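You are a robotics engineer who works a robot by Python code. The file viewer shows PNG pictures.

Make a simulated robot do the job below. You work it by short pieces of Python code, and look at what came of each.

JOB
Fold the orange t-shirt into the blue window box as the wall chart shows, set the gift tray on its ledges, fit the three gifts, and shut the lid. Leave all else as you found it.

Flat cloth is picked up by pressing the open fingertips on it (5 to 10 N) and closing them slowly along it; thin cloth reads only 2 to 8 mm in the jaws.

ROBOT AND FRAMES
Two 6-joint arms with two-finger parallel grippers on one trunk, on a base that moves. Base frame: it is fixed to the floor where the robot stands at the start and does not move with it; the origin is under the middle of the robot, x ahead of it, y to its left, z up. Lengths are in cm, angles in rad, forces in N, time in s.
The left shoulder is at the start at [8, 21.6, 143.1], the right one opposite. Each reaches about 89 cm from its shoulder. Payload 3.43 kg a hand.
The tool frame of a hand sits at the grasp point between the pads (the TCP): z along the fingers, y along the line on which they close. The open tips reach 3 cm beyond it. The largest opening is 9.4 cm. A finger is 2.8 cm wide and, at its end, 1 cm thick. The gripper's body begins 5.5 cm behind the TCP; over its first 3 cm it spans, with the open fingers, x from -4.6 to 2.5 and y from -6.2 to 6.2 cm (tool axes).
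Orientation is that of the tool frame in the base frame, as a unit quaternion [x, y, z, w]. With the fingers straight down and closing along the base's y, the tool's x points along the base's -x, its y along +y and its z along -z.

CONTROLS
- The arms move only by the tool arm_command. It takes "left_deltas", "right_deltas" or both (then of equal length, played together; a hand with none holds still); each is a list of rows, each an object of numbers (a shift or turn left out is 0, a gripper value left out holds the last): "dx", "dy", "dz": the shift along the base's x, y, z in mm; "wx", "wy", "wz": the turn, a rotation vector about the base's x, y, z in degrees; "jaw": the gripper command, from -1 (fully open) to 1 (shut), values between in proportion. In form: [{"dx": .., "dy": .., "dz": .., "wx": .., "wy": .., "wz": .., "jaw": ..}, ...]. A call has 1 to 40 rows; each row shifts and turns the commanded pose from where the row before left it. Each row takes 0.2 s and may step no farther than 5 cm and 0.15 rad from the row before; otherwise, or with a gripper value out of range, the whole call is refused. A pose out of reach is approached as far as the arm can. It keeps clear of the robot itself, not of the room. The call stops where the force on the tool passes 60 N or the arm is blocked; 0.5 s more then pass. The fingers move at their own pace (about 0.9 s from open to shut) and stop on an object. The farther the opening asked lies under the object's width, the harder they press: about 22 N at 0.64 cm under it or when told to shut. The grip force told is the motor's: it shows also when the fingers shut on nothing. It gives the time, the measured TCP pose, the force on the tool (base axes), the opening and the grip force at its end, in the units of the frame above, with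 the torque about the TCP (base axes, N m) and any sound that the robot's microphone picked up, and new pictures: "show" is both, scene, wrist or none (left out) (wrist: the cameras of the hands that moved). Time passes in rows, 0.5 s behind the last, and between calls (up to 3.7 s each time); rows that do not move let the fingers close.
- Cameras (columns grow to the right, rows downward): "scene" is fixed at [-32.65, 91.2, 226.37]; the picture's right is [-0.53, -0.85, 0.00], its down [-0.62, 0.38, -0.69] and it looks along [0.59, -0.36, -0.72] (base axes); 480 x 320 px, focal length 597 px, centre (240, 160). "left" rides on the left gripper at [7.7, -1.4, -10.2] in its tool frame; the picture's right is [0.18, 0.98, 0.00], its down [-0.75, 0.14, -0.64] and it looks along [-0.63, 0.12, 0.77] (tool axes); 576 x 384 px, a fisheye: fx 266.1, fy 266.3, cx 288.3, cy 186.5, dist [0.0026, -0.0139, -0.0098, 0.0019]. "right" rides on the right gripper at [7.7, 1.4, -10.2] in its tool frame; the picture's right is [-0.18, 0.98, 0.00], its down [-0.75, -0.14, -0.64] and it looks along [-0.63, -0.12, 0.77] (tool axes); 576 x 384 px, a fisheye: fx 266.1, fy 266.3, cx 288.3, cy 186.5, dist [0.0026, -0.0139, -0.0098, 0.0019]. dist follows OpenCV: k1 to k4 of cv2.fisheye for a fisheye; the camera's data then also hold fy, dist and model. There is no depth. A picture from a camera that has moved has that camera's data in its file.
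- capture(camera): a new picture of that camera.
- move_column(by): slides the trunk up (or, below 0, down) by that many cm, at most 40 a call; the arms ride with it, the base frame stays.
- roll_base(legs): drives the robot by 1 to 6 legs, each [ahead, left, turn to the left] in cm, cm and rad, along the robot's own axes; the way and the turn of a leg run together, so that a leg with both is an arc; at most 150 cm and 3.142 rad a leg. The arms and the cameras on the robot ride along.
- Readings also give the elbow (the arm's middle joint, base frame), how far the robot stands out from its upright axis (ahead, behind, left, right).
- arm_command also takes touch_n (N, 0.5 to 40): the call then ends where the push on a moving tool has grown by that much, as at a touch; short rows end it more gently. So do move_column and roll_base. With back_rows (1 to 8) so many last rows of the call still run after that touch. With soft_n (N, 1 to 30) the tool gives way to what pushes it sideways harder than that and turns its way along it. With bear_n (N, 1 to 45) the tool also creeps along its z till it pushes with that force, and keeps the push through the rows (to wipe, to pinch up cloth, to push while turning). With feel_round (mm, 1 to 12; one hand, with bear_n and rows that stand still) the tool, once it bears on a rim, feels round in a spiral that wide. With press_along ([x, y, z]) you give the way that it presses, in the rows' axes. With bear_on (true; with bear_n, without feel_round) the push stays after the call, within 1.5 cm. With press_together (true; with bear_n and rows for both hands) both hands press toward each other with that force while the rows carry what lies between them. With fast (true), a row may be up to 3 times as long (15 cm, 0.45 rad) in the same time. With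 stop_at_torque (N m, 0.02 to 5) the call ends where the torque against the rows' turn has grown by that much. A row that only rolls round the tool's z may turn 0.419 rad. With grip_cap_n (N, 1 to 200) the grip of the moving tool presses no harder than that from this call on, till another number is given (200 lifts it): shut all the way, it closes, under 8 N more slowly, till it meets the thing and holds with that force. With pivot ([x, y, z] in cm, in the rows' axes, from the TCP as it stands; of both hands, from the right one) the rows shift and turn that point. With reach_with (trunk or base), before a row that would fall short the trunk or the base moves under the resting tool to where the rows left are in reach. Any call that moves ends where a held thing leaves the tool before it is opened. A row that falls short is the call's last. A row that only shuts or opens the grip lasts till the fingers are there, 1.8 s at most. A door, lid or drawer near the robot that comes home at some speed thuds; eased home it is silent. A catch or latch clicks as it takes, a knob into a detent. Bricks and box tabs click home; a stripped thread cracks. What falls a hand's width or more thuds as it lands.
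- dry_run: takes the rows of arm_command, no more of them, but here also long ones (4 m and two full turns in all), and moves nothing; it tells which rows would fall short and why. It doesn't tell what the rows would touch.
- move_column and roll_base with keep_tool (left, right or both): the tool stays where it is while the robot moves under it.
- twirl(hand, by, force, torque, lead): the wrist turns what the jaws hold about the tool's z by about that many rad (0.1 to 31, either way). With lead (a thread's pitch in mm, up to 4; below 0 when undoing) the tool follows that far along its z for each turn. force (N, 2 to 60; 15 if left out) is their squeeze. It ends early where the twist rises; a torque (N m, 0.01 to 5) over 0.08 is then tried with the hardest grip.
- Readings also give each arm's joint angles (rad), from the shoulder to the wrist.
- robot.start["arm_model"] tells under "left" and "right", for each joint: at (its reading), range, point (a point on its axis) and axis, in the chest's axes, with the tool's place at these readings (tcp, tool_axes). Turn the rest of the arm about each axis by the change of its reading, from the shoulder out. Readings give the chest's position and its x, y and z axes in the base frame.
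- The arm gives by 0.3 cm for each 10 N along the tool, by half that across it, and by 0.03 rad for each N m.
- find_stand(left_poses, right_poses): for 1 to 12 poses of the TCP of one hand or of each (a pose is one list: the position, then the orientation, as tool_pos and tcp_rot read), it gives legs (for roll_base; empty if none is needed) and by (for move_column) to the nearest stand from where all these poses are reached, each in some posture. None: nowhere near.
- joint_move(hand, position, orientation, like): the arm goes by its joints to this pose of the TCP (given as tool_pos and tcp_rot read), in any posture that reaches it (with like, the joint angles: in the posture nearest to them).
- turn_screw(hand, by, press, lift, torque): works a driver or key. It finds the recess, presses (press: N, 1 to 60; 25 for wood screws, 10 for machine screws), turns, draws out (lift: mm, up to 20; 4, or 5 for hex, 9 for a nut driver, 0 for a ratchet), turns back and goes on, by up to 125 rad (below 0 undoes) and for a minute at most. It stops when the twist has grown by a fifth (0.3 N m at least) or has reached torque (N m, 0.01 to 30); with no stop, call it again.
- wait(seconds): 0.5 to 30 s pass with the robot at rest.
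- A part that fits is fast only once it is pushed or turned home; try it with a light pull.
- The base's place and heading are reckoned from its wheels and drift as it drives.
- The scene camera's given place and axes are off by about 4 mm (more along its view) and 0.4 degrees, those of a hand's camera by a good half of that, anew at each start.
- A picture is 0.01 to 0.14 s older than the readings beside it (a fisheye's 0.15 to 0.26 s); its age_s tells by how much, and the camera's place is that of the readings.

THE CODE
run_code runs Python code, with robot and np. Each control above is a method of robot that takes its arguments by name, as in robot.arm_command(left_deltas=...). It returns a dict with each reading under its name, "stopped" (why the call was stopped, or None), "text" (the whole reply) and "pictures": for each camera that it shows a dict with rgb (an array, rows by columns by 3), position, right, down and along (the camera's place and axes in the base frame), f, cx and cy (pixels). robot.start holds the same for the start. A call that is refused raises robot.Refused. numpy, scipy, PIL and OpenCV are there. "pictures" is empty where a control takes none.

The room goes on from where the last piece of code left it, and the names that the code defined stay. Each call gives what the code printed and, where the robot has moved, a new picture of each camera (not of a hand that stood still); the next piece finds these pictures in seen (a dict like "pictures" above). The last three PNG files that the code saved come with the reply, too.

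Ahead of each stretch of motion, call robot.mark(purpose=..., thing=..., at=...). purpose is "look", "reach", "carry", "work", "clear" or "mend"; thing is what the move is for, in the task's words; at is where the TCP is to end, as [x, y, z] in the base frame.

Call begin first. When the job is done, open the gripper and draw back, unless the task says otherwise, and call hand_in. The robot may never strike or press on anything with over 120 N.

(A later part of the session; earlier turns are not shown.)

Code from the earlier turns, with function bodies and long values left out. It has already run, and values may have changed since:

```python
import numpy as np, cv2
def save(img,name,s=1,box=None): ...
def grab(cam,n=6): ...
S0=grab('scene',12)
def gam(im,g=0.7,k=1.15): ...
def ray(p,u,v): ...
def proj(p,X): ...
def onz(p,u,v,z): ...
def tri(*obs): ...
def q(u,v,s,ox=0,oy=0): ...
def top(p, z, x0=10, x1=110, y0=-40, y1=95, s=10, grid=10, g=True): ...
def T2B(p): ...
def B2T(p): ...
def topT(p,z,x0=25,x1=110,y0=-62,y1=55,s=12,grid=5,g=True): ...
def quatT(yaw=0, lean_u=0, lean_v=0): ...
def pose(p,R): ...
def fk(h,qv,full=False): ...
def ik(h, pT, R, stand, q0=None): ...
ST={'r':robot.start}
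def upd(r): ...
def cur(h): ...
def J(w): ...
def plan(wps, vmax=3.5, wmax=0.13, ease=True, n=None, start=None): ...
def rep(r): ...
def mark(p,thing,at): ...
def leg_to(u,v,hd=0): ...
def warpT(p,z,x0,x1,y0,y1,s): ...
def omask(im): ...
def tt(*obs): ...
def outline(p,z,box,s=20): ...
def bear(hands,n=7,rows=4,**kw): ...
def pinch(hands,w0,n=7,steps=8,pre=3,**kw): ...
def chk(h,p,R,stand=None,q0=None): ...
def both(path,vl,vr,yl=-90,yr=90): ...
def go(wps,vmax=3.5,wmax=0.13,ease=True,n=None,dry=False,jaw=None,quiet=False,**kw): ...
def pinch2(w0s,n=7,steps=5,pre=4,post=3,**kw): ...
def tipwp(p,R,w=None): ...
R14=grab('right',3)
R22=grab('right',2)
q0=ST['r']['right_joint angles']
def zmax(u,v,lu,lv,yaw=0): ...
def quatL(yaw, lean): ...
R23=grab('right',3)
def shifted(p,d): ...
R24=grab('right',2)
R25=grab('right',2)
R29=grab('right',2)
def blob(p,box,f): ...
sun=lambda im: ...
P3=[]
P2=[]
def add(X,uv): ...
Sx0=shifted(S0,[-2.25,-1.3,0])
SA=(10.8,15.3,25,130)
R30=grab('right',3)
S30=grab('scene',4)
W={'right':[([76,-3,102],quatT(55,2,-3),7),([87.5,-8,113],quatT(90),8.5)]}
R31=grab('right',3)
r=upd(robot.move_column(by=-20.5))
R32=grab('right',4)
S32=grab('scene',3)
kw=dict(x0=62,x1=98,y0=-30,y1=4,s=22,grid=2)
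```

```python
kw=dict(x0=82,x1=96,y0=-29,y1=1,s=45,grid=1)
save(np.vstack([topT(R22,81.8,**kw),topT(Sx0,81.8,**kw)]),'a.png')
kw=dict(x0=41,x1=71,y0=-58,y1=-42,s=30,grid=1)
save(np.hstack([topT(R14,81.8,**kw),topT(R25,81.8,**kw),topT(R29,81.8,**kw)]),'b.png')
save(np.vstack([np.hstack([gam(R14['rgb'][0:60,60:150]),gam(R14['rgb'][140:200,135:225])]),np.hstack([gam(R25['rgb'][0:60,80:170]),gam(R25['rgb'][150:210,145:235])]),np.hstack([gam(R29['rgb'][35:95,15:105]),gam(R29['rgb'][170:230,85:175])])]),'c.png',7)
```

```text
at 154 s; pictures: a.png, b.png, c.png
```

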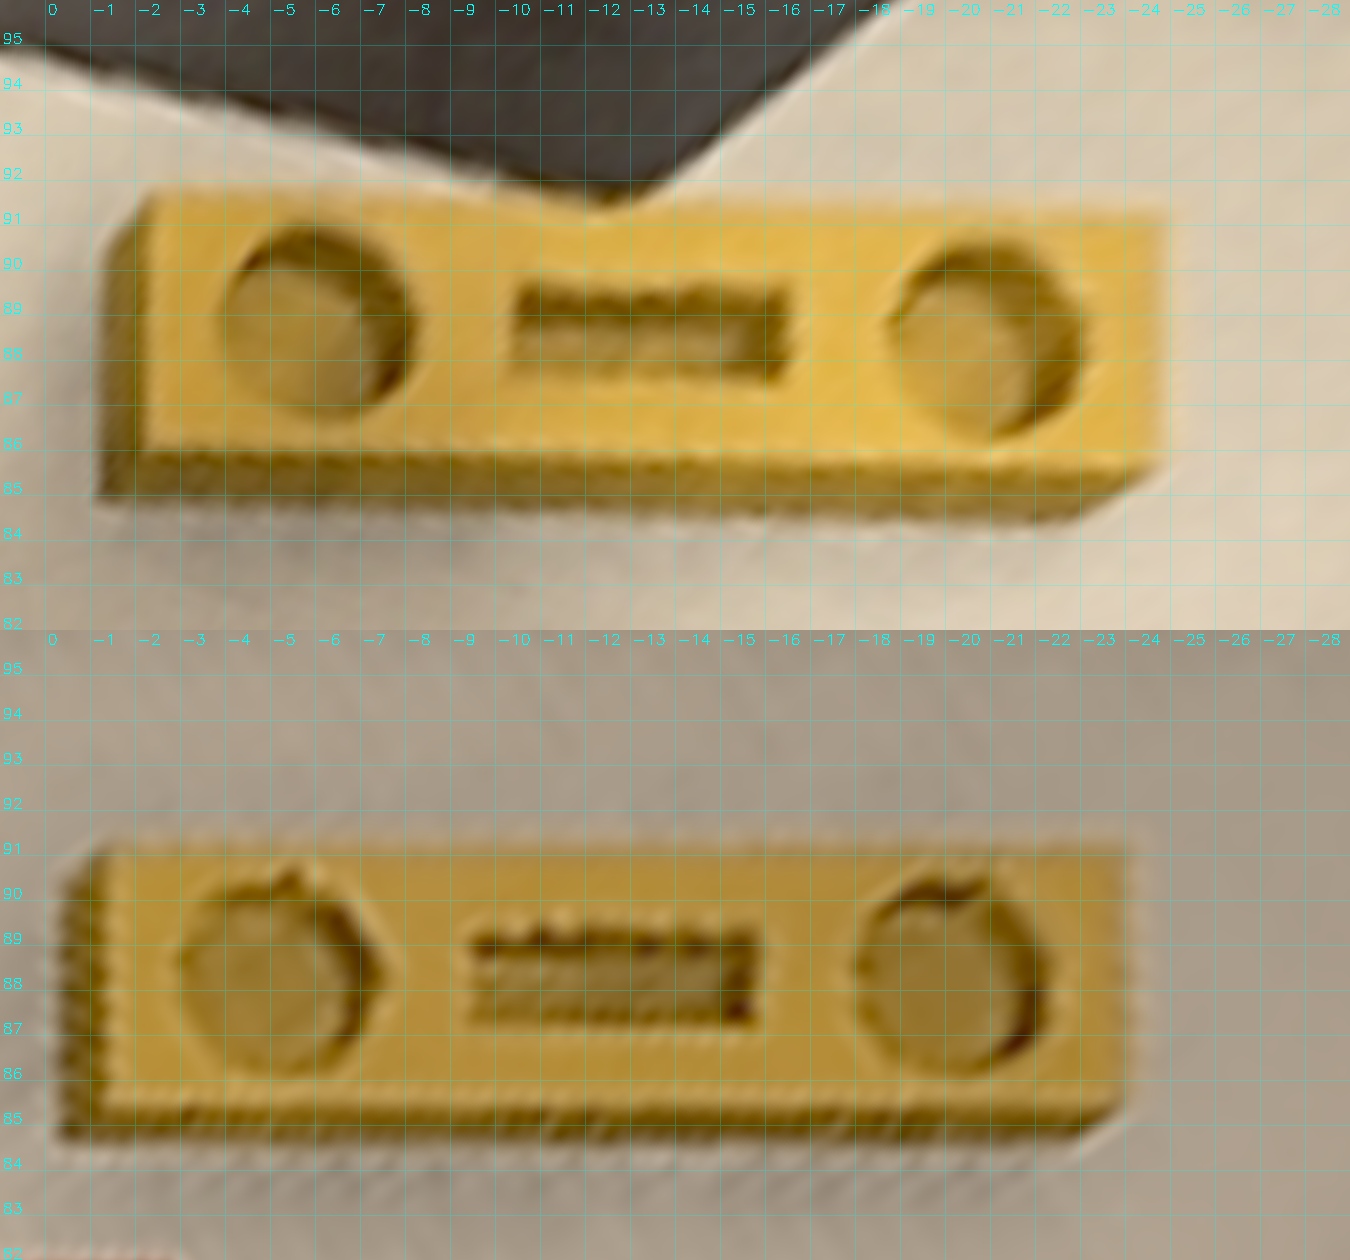

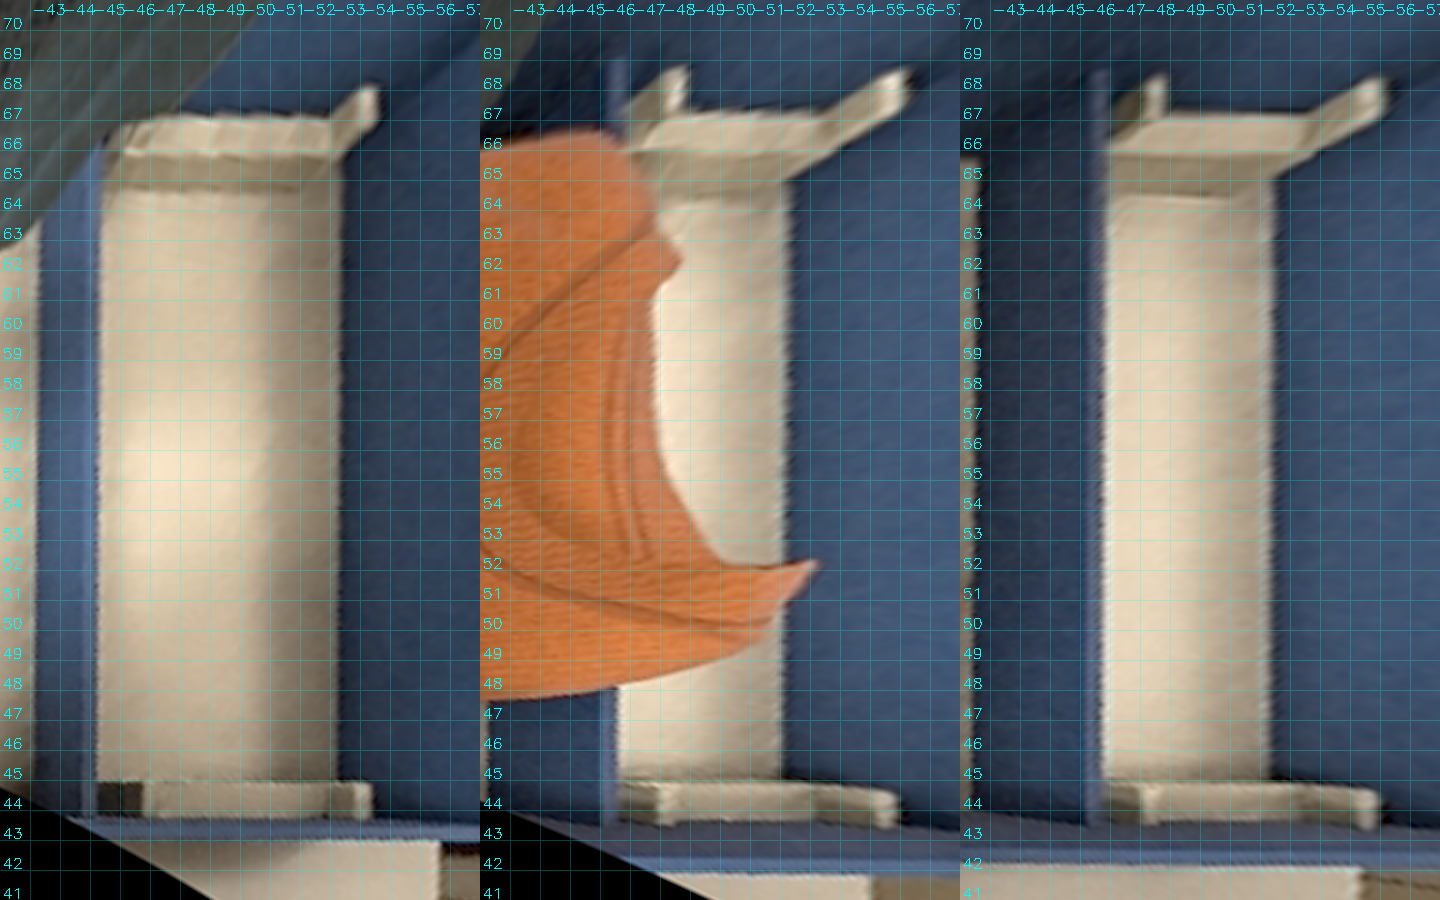

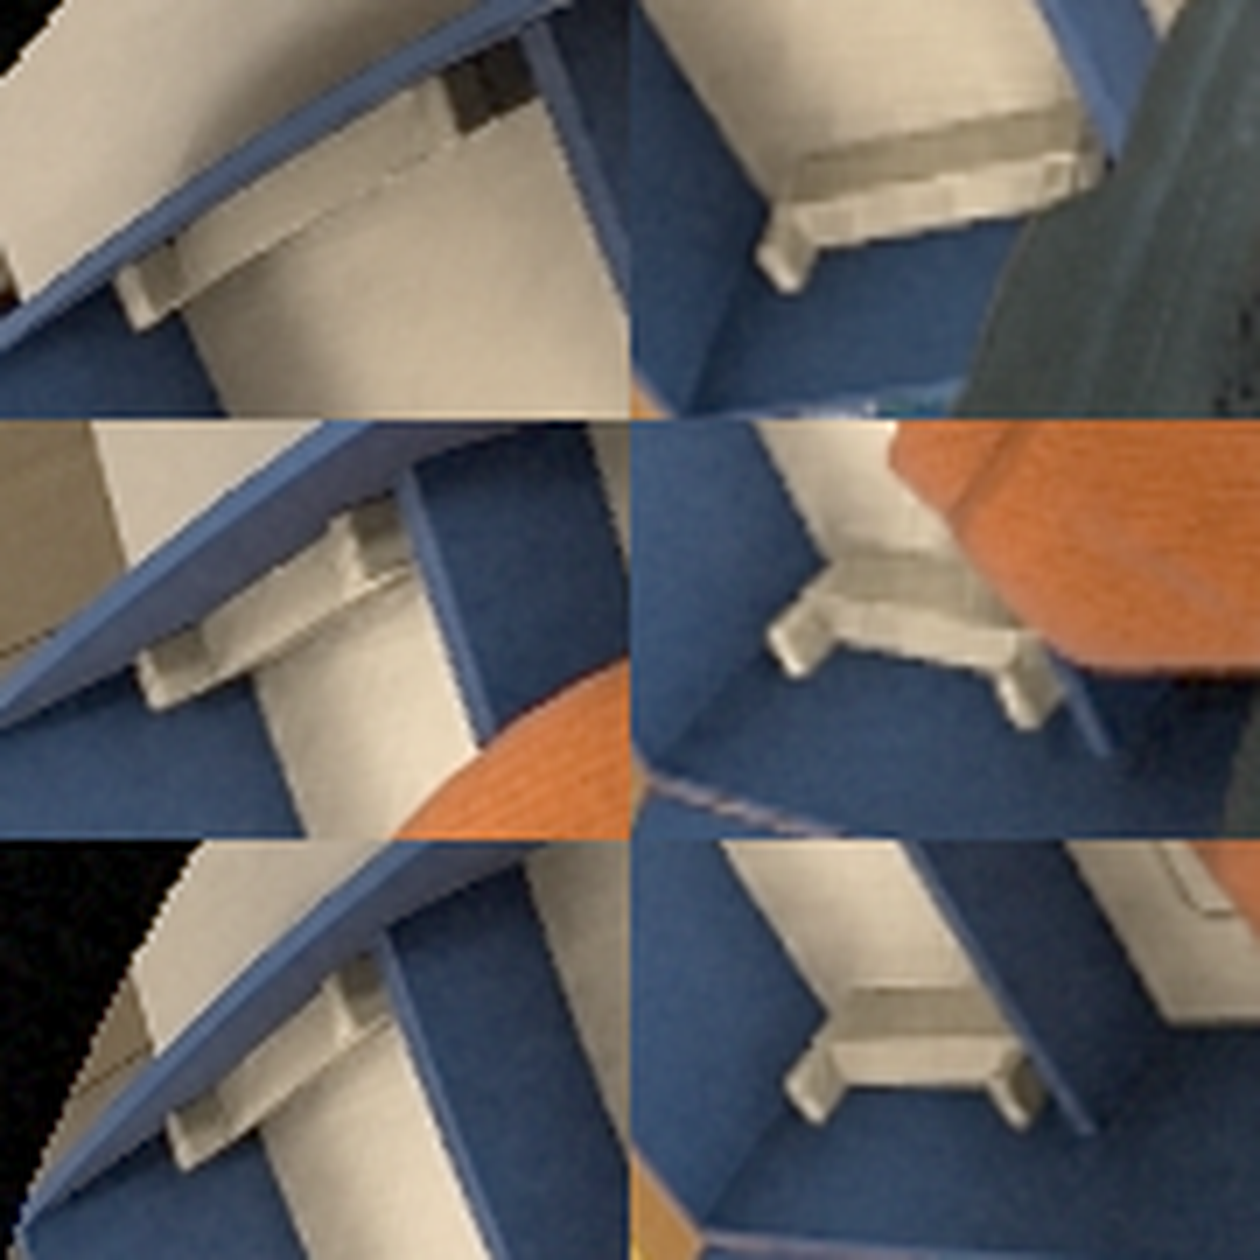

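```python
def toolview(p,pos,R,xp,y0=-9,y1=9,z0=-7,z1=4.5,s=70):
    ys=y0+(np.arange(int((y1-y0)*s))+.5)/s; zs=z1-(np.arange(int((z1-z0)*s))+.5)/s
    Y,Z=np.meshgrid(ys,zs); Pn=np.stack([np.full_like(Y,xp),Y,Z],-1)@R.as_matrix().T+T2B(pos)
    uv=proj(p,Pn).astype(np.float32); im=gam(cv2.remap(p['rgb'].astype(np.float32),uv[...,0],uv[...,1],cv2.INTER_CUBIC)).astype(np.uint8).copy()
    ov=im.copy()
    for y in range(y0,y1): 
        u=int((y-y0)*s);cv2.line(ov,(u,0),(u,im.shape[0]),(0,255,255),1);cv2.putText(im,str(y),(u+2,14),0,.5,(255,0,0),1)
    for z in range(z0,int(z1)+1):
        v=int((z1-z)*s);cv2.line(ov,(0,v),(im.shape[1],v),(0,255,255),1);cv2.putText(im,str(z),(2,v-2),0,.5,(255,0,0),1)
    return cv2.addWeighted(im,.7,ov,.3,0)
p_,R_=cur('right')
save(toolview(R32,p_,R_,1.4),'a.png')
print(ST['r']['right_gripper_width'], R_.inv().apply(R32['position']-T2B(p_)))
```

```text
8.44 [  7.67   1.44 -10.16]
at 154 s; pictures: a.png
```

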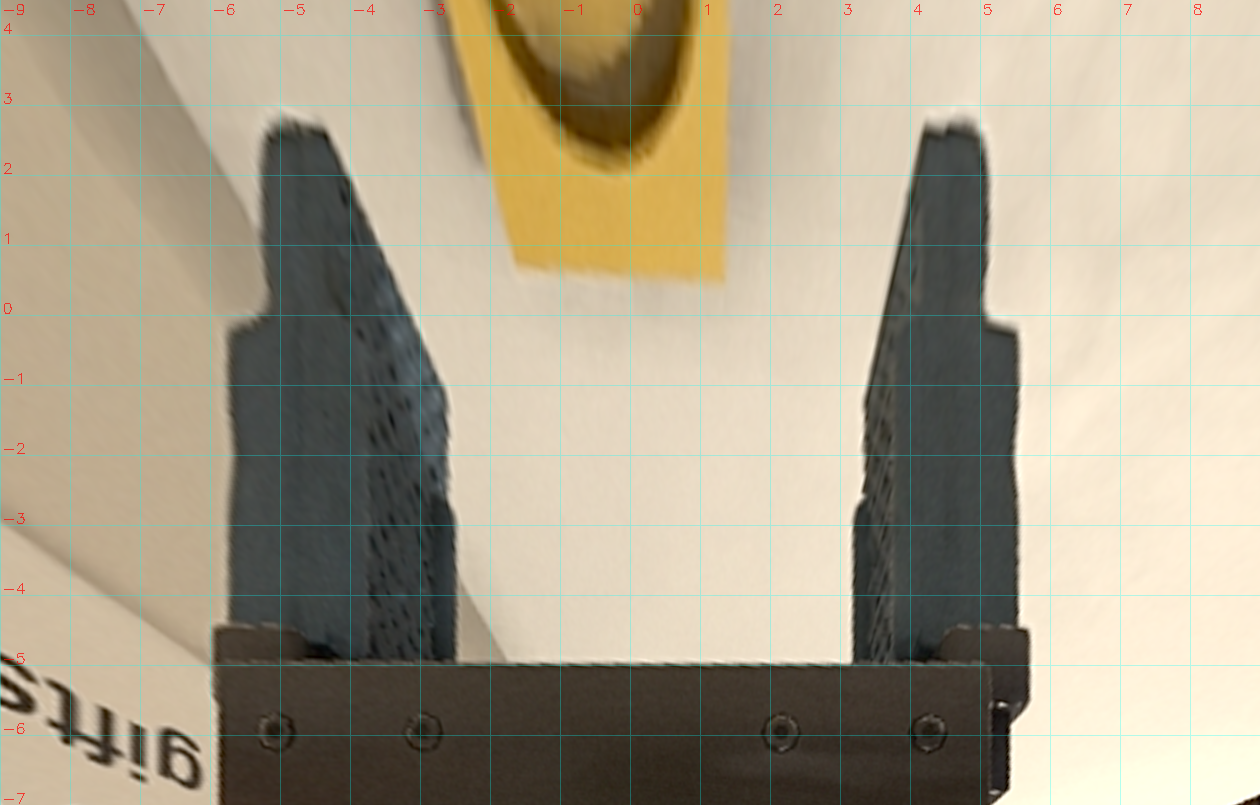

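```python
from scipy.ndimage import map_coordinates, gaussian_filter1d
def prof(p,A,B,z,ch,n=121,half=0.0,dirv=None):
    A=np.array(A,float);B=np.array(B,float);t=np.linspace(0,1,n)[:,None];Pn=A+(B-A)*t
    offs=[0] if not half else np.linspace(-half,half,7);out=[]
    d=(B-A)/np.linalg.norm(B-A);nn=np.array([-d[1],d[0]])
    for o in offs:
        uv=proj(p,T2B(np.c_[Pn+nn*o,np.full(n,z)]));rgb=np.stack([map_coordinates(p['rgb'][...,c],[uv[:,1],uv[:,0]],order=1) for c in range(3)],-1);out.append(ch(rgb))
    return Pn,np.mean(out,0)
def edge(p,A,B,z,ch,sign=0,half=0.2):
    Pn,f=prof(p,A,B,z,ch,half=half);g=gaussian_filter1d(f,3,order=1);g=np.abs(g) if sign==0 else sign*g
    i=np.argmax(g[4:-4])+4;w=np.clip(g[max(i-8,0):i+9]-0.5*g[i],0,None);return (Pn[max(i-8,0):i+9]*w[:,None]).sum(0)/w.sum()
yel=lambda c:(c[...,0]-c[...,2])/(c.sum(-1)+10)
for nm,p in (('R31',R31),('R32',R32)):
    for v in (-4,-8,-12,-14.5):
        print(nm,v,edge(p,(85,v),(87,v),81.8,yel,1)[0].round(2),edge(p,(90.8+.4,v),(92.8,v),81.8,yel,-1)[0].round(2))
    print('end',[edge(p,(u,-2.3),(u,-4.3),81.8,yel,1)[1].round(2) for u in (86.8,89,91.3)])
mark('reach','gift tray',[88.7,-14.6,83.6])
r=go({'right':[([88.7,-14.55,88.2],quatT(88.7),8.0)]},vmax=2.2)
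R33=grab('right',4)
for v in (-4,-8,-12,-16,-20):
    print('R33',v,edge(R33,(85,v),(87,v),81.8,yel,1)[0].round(2),edge(R33,(91,v),(92.8,v),81.8,yel,-1)[0].round(2))
print('end',[edge(R33,(u,-2.3),(u,-4.3),81.8,yel,1)[1].round(2) for u in (86.8,89,91.3)])
save(topT(R33,81.8,x0=82,x1=96,y0=-29,y1=1,s=45,grid=1),'a.png')
```

```text
R31 -4 86.05 91.84
R31 -8 86.78 91.95
R31 -12 85.87 91.87
R31 -14.5 85.79 91.74
end [np.float64(-3.32), np.float64(-3.35), np.float64(-3.45)]
R32 -4 86.15 91.92
R32 -8 85.98 91.91
R32 -12 85.86 91.77
R32 -14.5 85.76 91.63
end [np.float64(-3.2), np.float64(-3.27), np.float64(-3.36)]
left T [29.83 64.99 84.26] z [ 0.15  0.07 -0.99] y [-0.43  0.9  -0.  ] F [ 0.   0.5 -0.5] w 5.97 g 0.0 q [ 0.55 -0.08  0.    2.11  0.09 -1.89 -0.5 ]
right T [ 88.67 -14.61  88.12] z [-0. -0. -1.] y [-1.    0.02  0.  ] F [ 1.6 -1.2 -0.3] w 8.06 g 0.0 q [ 0.63  0.93  0.    0.67 -0.   -1.6  -1.76]
base T [10.6 15.1] 23.9 chest z 130.13 t 155.6 out [65.0, 41.0, 43.0, 68.0]
  > right joints allow a turn about the tool's z of: [4.712, -1.222]
R33 -4 86.93 91.13
R33 -8 86.93 92.71
R33 -12 86.91 92.67
R33 -16 86.82 92.64
R33 -20 86.69 92.43
end [np.float64(-2.6), np.float64(-4.03), np.float64(-4.19)]
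at 156 s; pictures: scene, right, a.png
```

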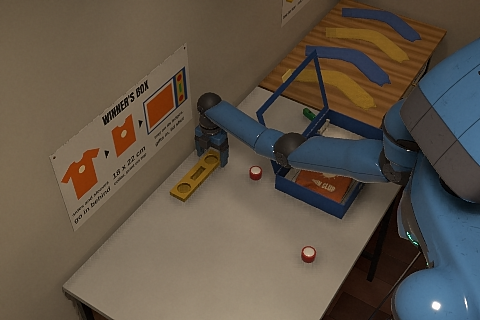

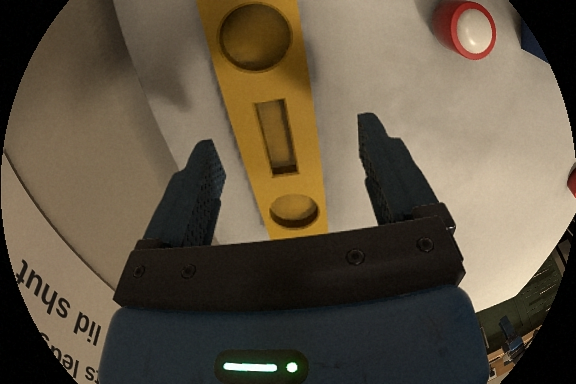

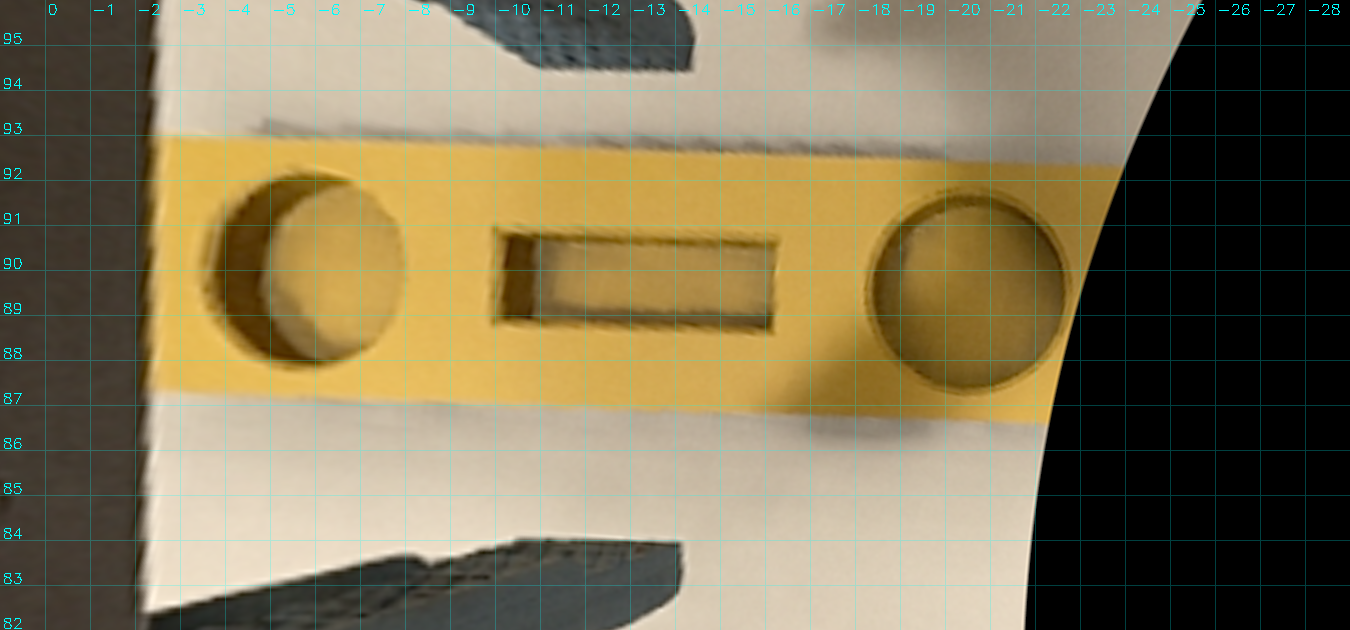

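```python
S33=grab('scene',4);R34=grab('right',3)
save(np.hstack([gam(S32['rgb'][80:230,150:320]),gam(S33['rgb'][80:230,150:320])]),'s.png',4.6)
save(gam(R34['rgb']),'a.png',2.2)
kw=dict(x0=62,x1=102,y0=-30,y1=12,s=18,grid=2)
save(np.hstack([topT(shifted(S33,[-2.25,-1.3,0]),81.8,**kw),topT(R34,81.8,**kw)]),'b.png')
print(B2T(R34['position']),B2T(R33['position']),B2T(R32['position']))
print('red2',B2T(onz(R34,473,31,83.2)))
```

```text
[ 87.06 -22.25  98.28] [ 87.06 -22.25  98.28] [ 85.97 -15.61 102.79]
red2 [ 75.72 -19.96  83.2 ]
at 156 s; pictures: s.png, a.png, b.png
```

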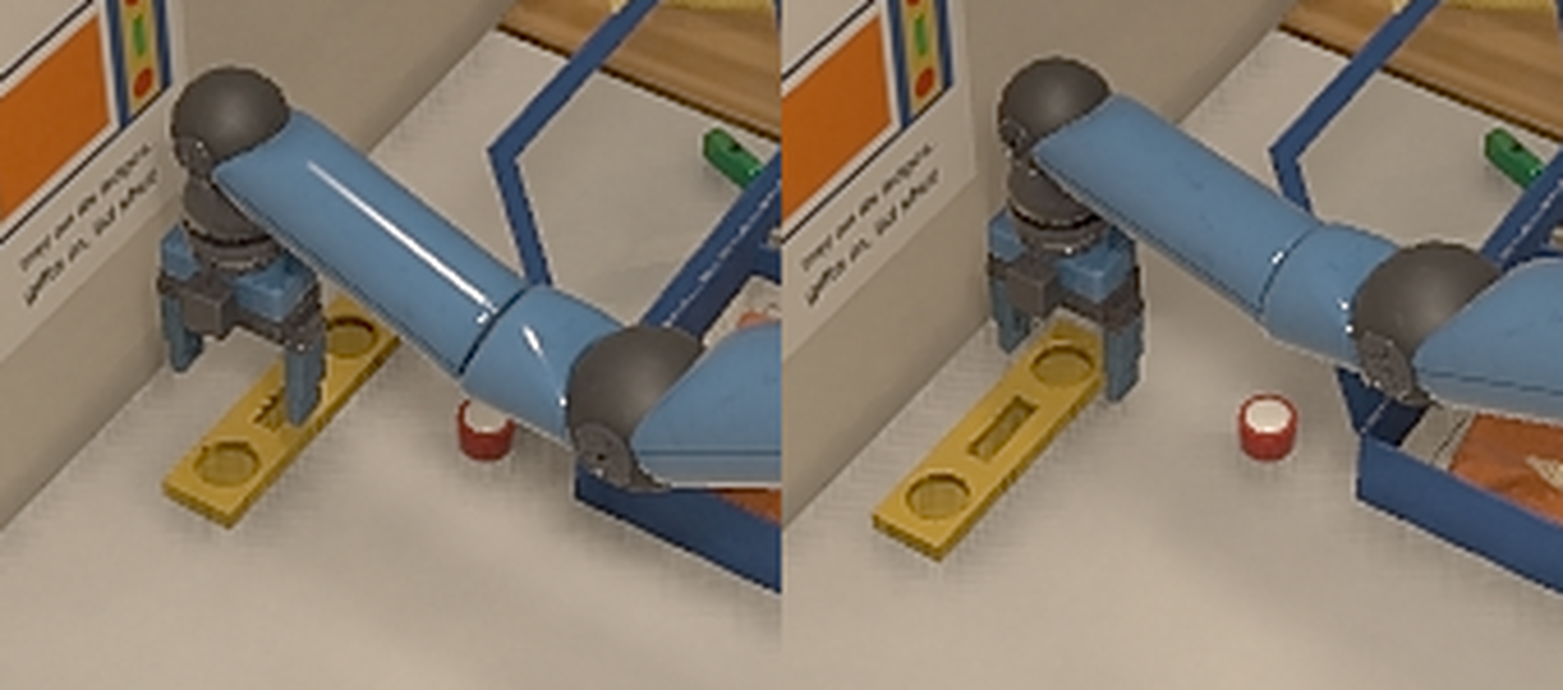

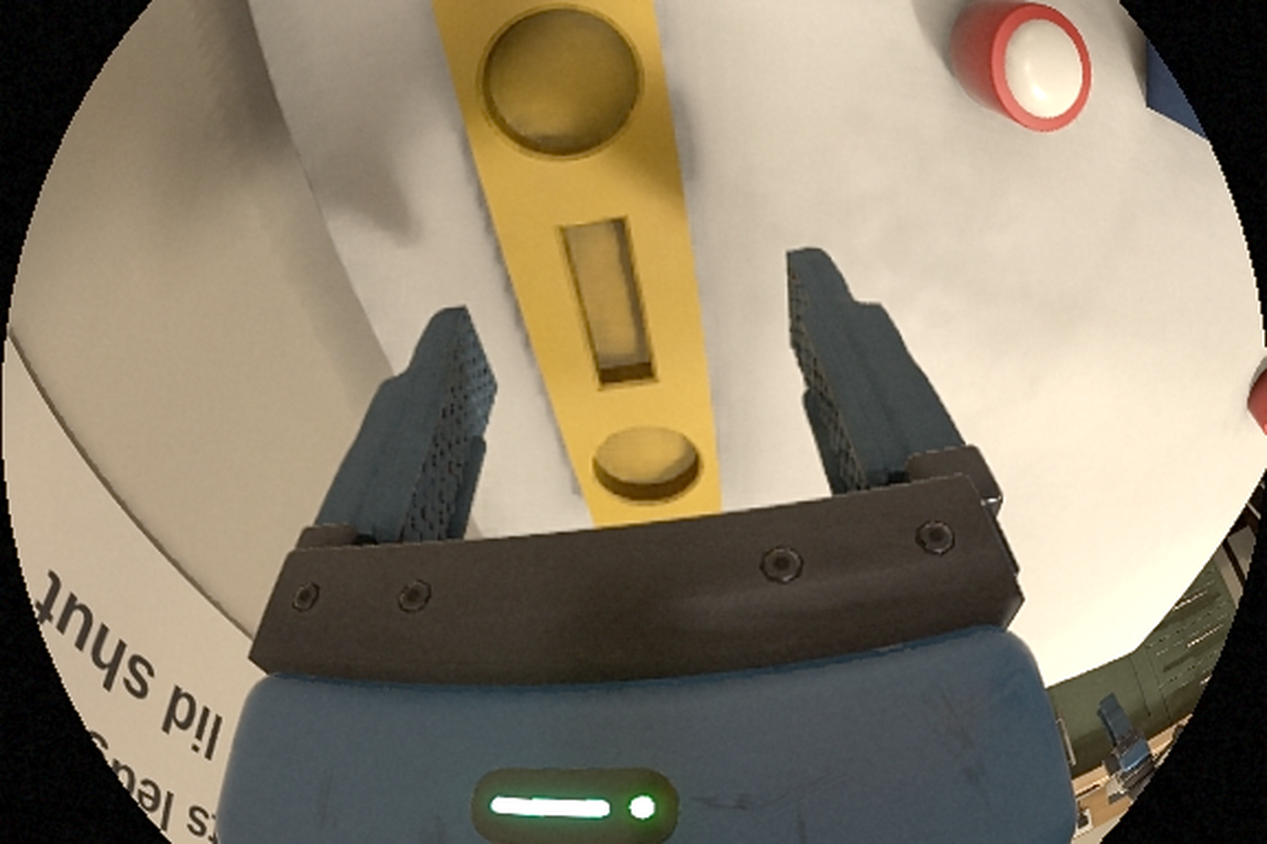

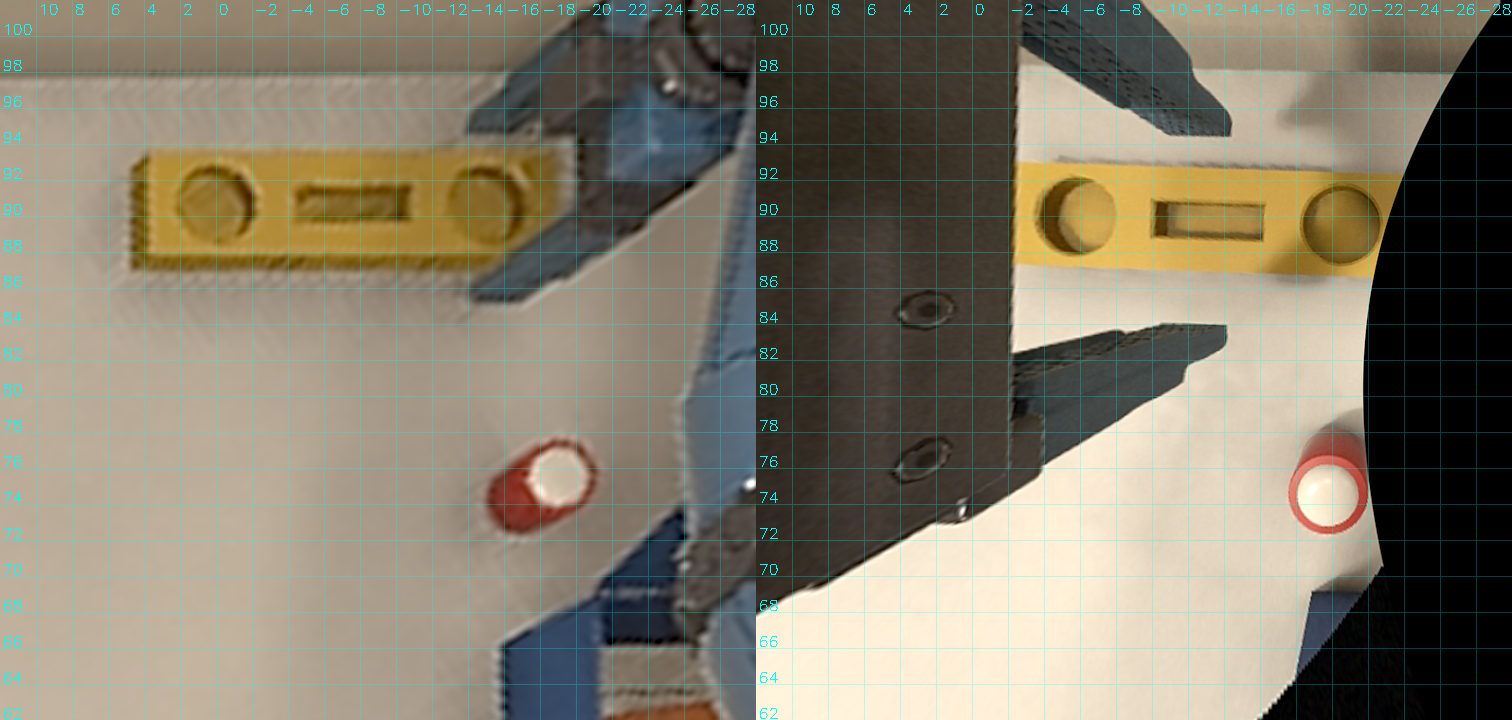

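```python
r=upd(robot.wait(seconds=1.0));rep(r)
S35=grab('scene',4);R35=grab('right',3)
save(gam(S35['rgb']),'s.png',3)
kw=dict(x0=62,x1=102,y0=-30,y1=12,s=18,grid=2)
save(np.hstack([topT(shifted(S35,[-2.25,-1.3,0]),81.8,**kw),topT(R35,81.8,**kw)]),'b.png')
```

```text
left T [29.84 65.   84.26] z [ 0.15  0.07 -0.99] y [-0.43  0.9  -0.  ] F [ 0.1  0.5 -0.5] w 5.97 g 0.1 q [ 0.55 -0.08  0.    2.11  0.09 -1.89 -0.5 ]
right T [ 88.67 -14.54  88.14] z [-0. -0. -1.] y [-1.    0.02  0.  ] F [ 1.6 -1.1 -0.3] w 8.06 g 0.0 q [ 0.63  0.93  0.    0.68 -0.   -1.6  -1.76]
base T [10.6 15.1] 23.9 chest z 130.13 t 156.6 out [65.0, 41.0, 43.0, 68.0]
at 157 s; pictures: scene, s.png, b.png
```

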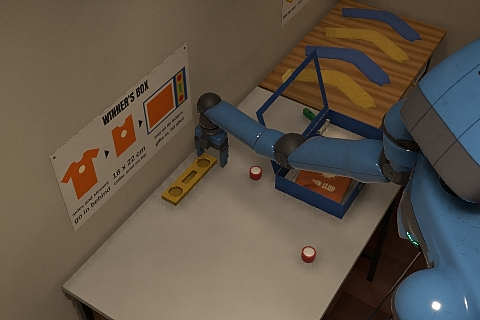

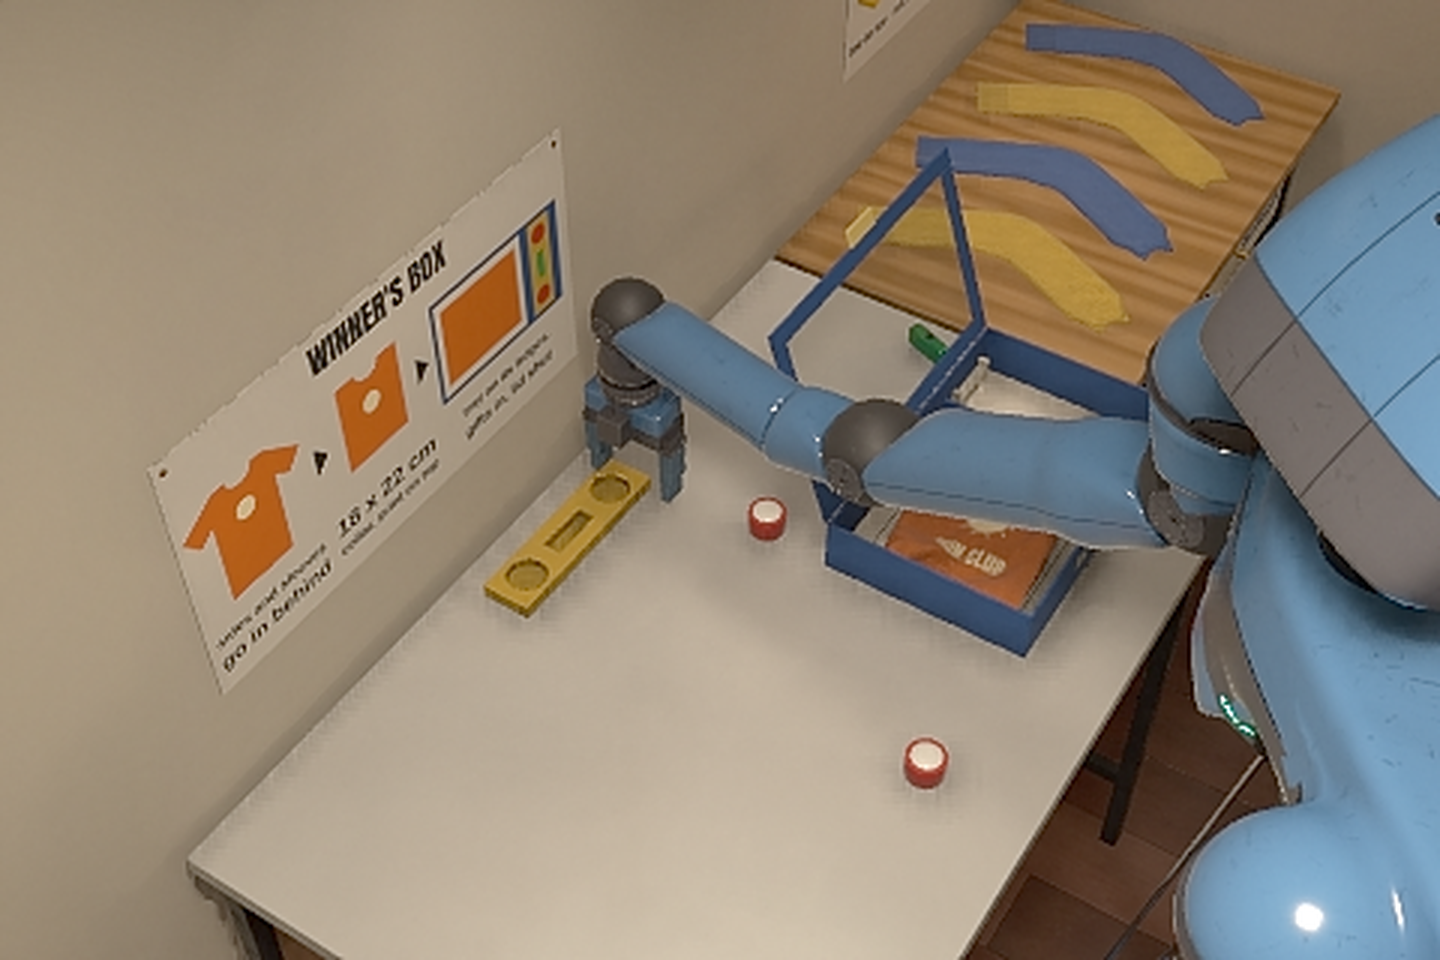

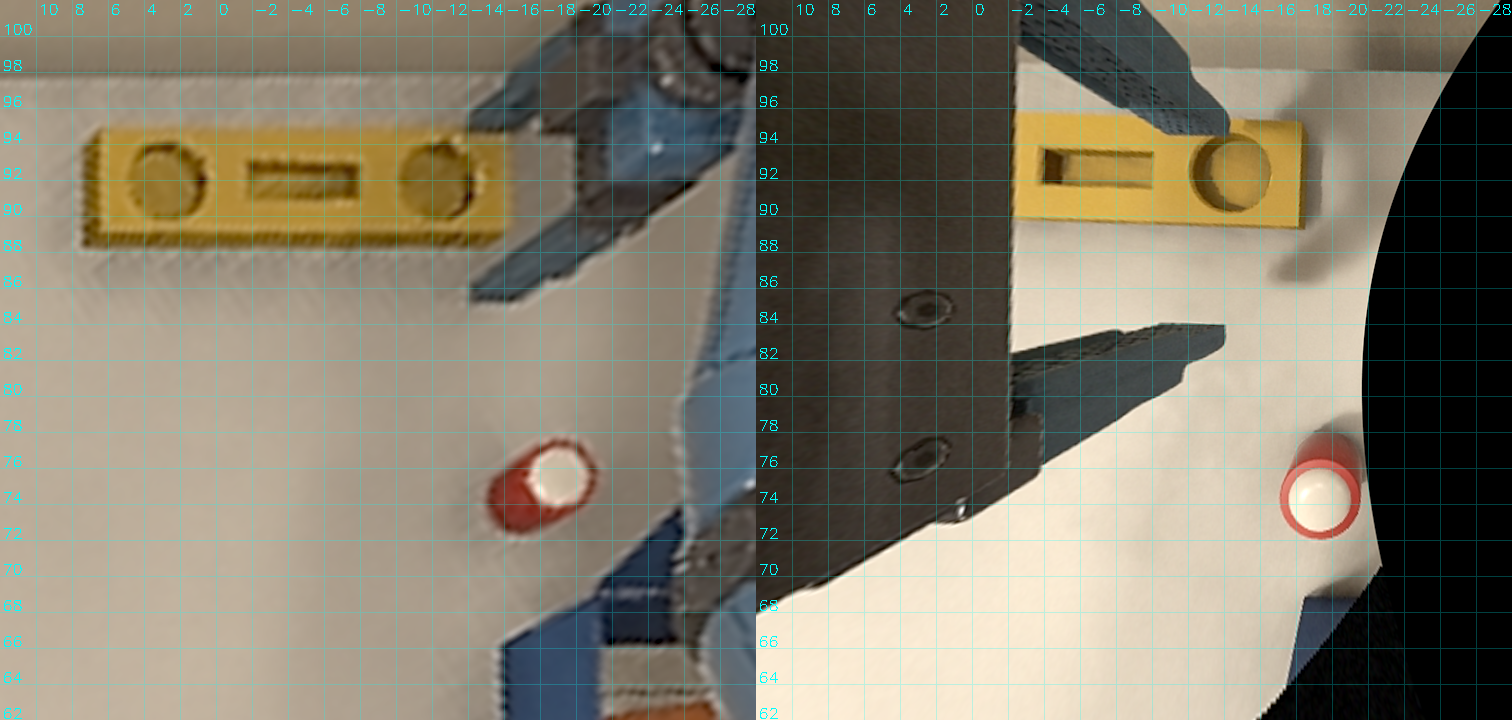

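```python
for a,b in (((405,298),(235,610)),((385,335),(212,710))):
    X,e=tri((R31,*q(*a,2.2)),(R32,*q(*b,2.2)));print('wall',B2T(X),e)
vs=np.array([-3.5,-6,-9,-17.3])
E=np.array([[edge(R35,(88.5,v),(90.6,v),81.8,yel,1)[0],edge(R35,(94.7,v),(96.5,v),81.8,yel,-1)[0]] for v in vs]);print(E,np.degrees(np.polyfit(vs,E[:,0],1)[0]))
print('end',[edge(R35,(u,-17.3),(u,-19.3),81.8,yel,-1)[1].round(2) for u in (90,92.4,94.6)])
print('slot',edge(R35,(92.6,-9),(92.6,-11),81.8,lambda c:c.sum(-1)))
STAND=(10.6,15.1,23.9,130.1)
chk('right',[92.6,-7,94.6],quatT(88),STAND)
save(topT(R35,81.8,x0=85,x1=99,y0=-22,y1=0,s=55,grid=1),'a.png')
```

```text
wall [101.63  -3.28  95.32] [0.11, 0.11]
wall [101.52  -3.01  98.95] [0.02, 0.02]
[[89.75 95.74]
 [89.67 95.65]
 [89.56 95.57]
 [89.28 95.28]] 1.938526786241202
end [np.float64(-18.53), np.float64(-18.61), np.float64(-18.61)]
slot [ 92.6  -10.07]
right [92.6 -7.  94.6] [ 0.5   1.13  0.    0.46 -0.   -1.59 -1.62] 0.0 elbow [ 61.  -4. 118.] wrist [ 93.  -7. 115.]
at 157 s; pictures: a.png
```

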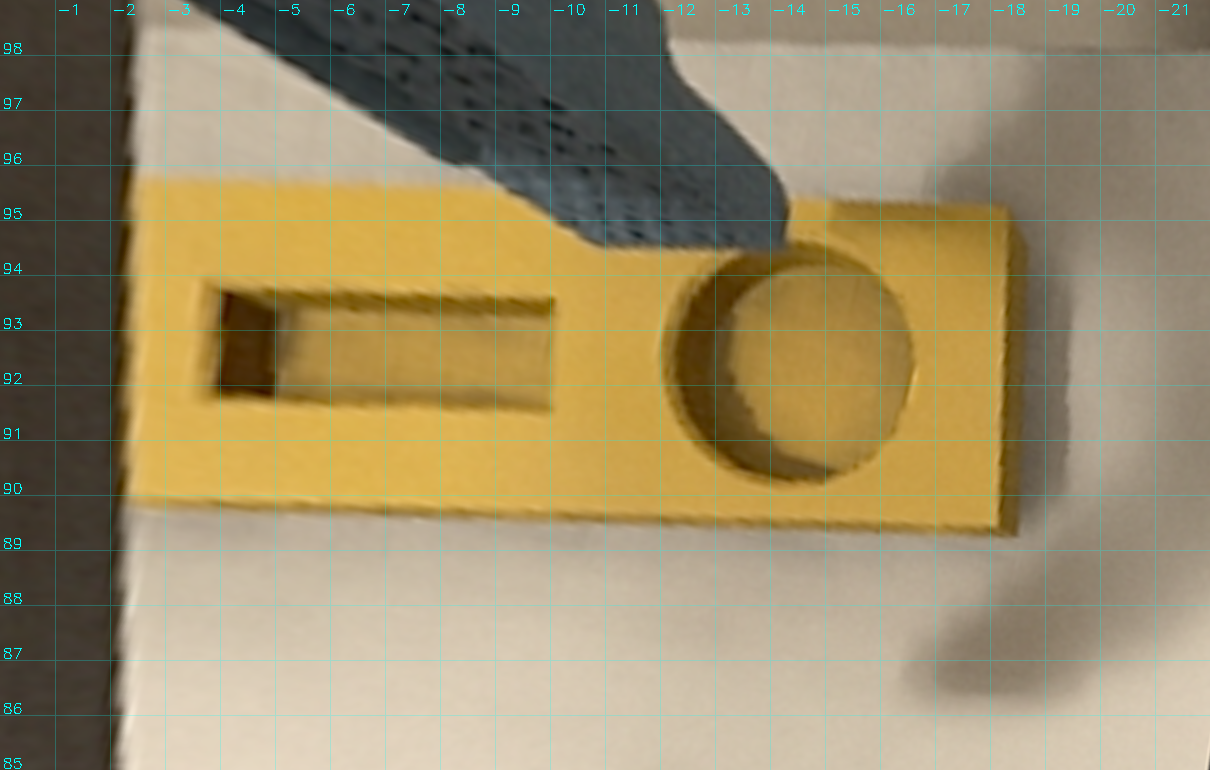

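```python
mark('reach','gift tray',[92.6,-6.9,83.6])
r=go({'right':[([92.6,-6.9,94.6],quatT(88.05),7.6)]},vmax=2.5)
r=upd(robot.move_column(by=-8));rep(r)
R36=grab('right',3)
save(topT(R36,81.8,x0=85,x1=99,y0=-20,y1=6,s=50,grid=1),'a.png')
```

```text
left T [29.84 65.   84.25] z [ 0.15  0.07 -0.99] y [-0.43  0.9  -0.  ] F [ 0.   0.5 -0.7] w 5.97 g 0.0 q [ 0.55 -0.08  0.    2.11  0.09 -1.89 -0.5 ]
right T [92.59 -6.89 94.55] z [-0. -0. -1.] y [-1.    0.04  0.  ] F [ 0.1 -0.7 -1.7] w 7.75 g 0.1 q [ 0.5   1.1   0.    0.54 -0.   -1.63 -1.62]
base T [10.6 15.1] 23.9 chest z 130.13 t 158.5 out [71.0, 41.0, 43.0, 62.0]
  > right joints allow a turn about the tool's z of: [4.538, -1.396]
left T [29.81 64.96 76.31] z [ 0.15  0.07 -0.99] y [-0.43  0.9  -0.  ] F [-1.5  1.9 -0.2] w 5.97 g 0.0 q [ 0.55 -0.08  0.    2.12  0.09 -1.89 -0.5 ]
right T [92.62 -6.89 86.65] z [-0. -0. -1.] y [-1.    0.04  0.  ] F [ 1.4 -0.8 -1.1] w 7.75 g 0.1 q [ 0.5   1.1   0.    0.54 -0.   -1.64 -1.62]
base T [10.6 15.1] 23.9 chest z 122.04 t 160.0 out [71.0, 41.0, 43.0, 62.0]
at 160 s; pictures: scene, right, left, a.png
```

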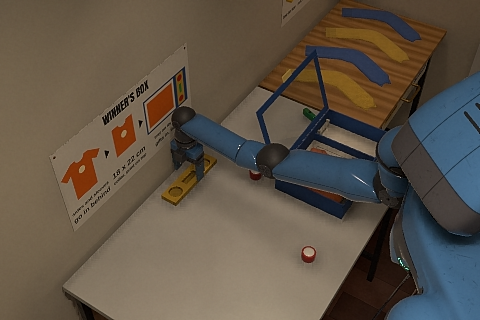

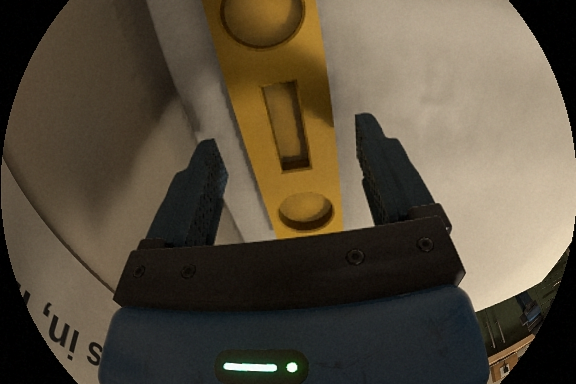

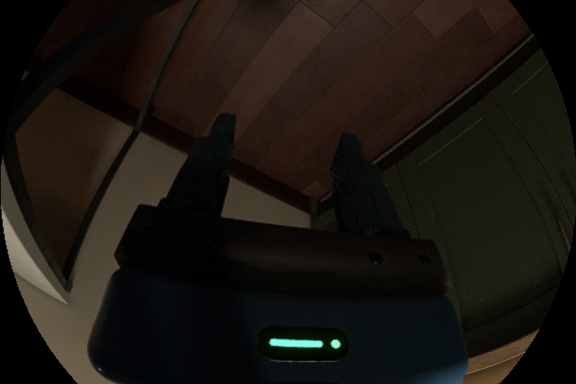

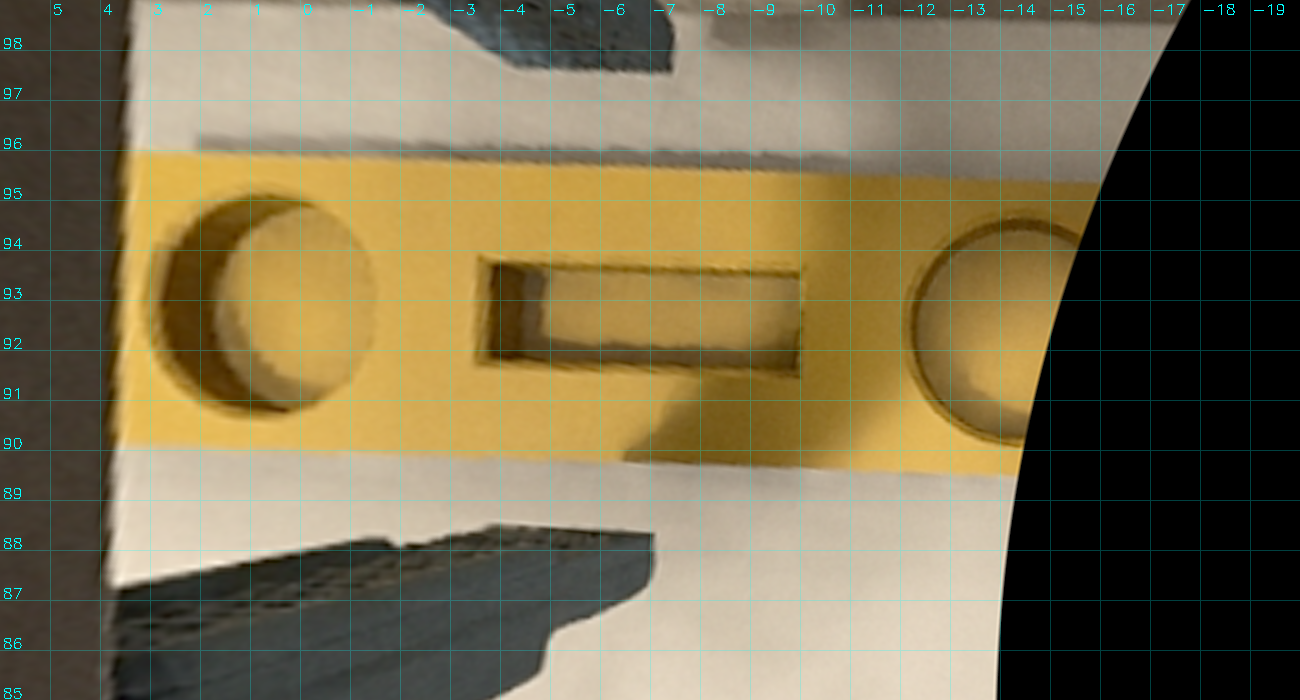

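```python
r=upd(robot.move_column(by=-3.0))
r=upd(robot.arm_command(right_deltas=[{'jaw':1.0}]+[{'dx':0.0}]*3,grip_cap_n=12));rep(r)
R37=grab('right',3);pg,Rg=cur('right')
save(topT(R37,81.8,x0=85,x1=99,y0=-20,y1=6,s=50,grid=1),'a.png')
assert 5.3<r['right_gripper_width']<6.1
mark('carry','gift tray',[55.4,-50.5,85.5])
r=upd(robot.move_column(by=19));rep(r)
R38=grab('right',3);S38=grab('scene',3)
p_,R_=cur('right')
save(topT(R38,81.8+p_[2]-pg[2],x0=85,x1=99,y0=-20,y1=6,s=50,grid=1),'b.png')
```

```text
left T [29.84 64.94 73.24] z [ 0.15  0.07 -0.99] y [-0.43  0.9  -0.  ] F [ 0.3  0.9 -1.1] w 5.97 g 0.1 q [ 0.55 -0.08  0.    2.11  0.09 -1.89 -0.5 ]
right T [92.59 -6.94 83.53] z [-0. -0. -1.] y [-1.    0.04  0.  ] F [ 1.9 -1.6 -1.7] w 5.7 g 10.0 q [ 0.5   1.1   0.    0.54 -0.   -1.63 -1.62]
base T [10.6 15.1] 23.9 chest z 119.09 t 163.1 out [71.0, 41.0, 43.0, 62.0]
  > right joints allow a turn about the tool's z of: [4.538, -1.396]
left T [29.86 64.92 92.18] z [ 0.15  0.07 -0.99] y [-0.43  0.9   0.  ] F [-0.6  0.7 -1.5] w 5.97 g 0.1 q [ 0.55 -0.08  0.    2.12  0.09 -1.89 -0.5 ]
right T [ 92.67  -6.9  102.46] z [-0. -0. -1.] y [-1.    0.04  0.  ] F [ 0.5 -3.  -0.3] w 5.7 g 10.2 q [ 0.5   1.1   0.    0.53 -0.   -1.63 -1.62]
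base T [10.6 15.1] 23.9 chest z 138.03 t 165.9 out [71.0, 41.0, 43.0, 62.0]
at 166 s; pictures: scene, right, left, a.png, b.png
```

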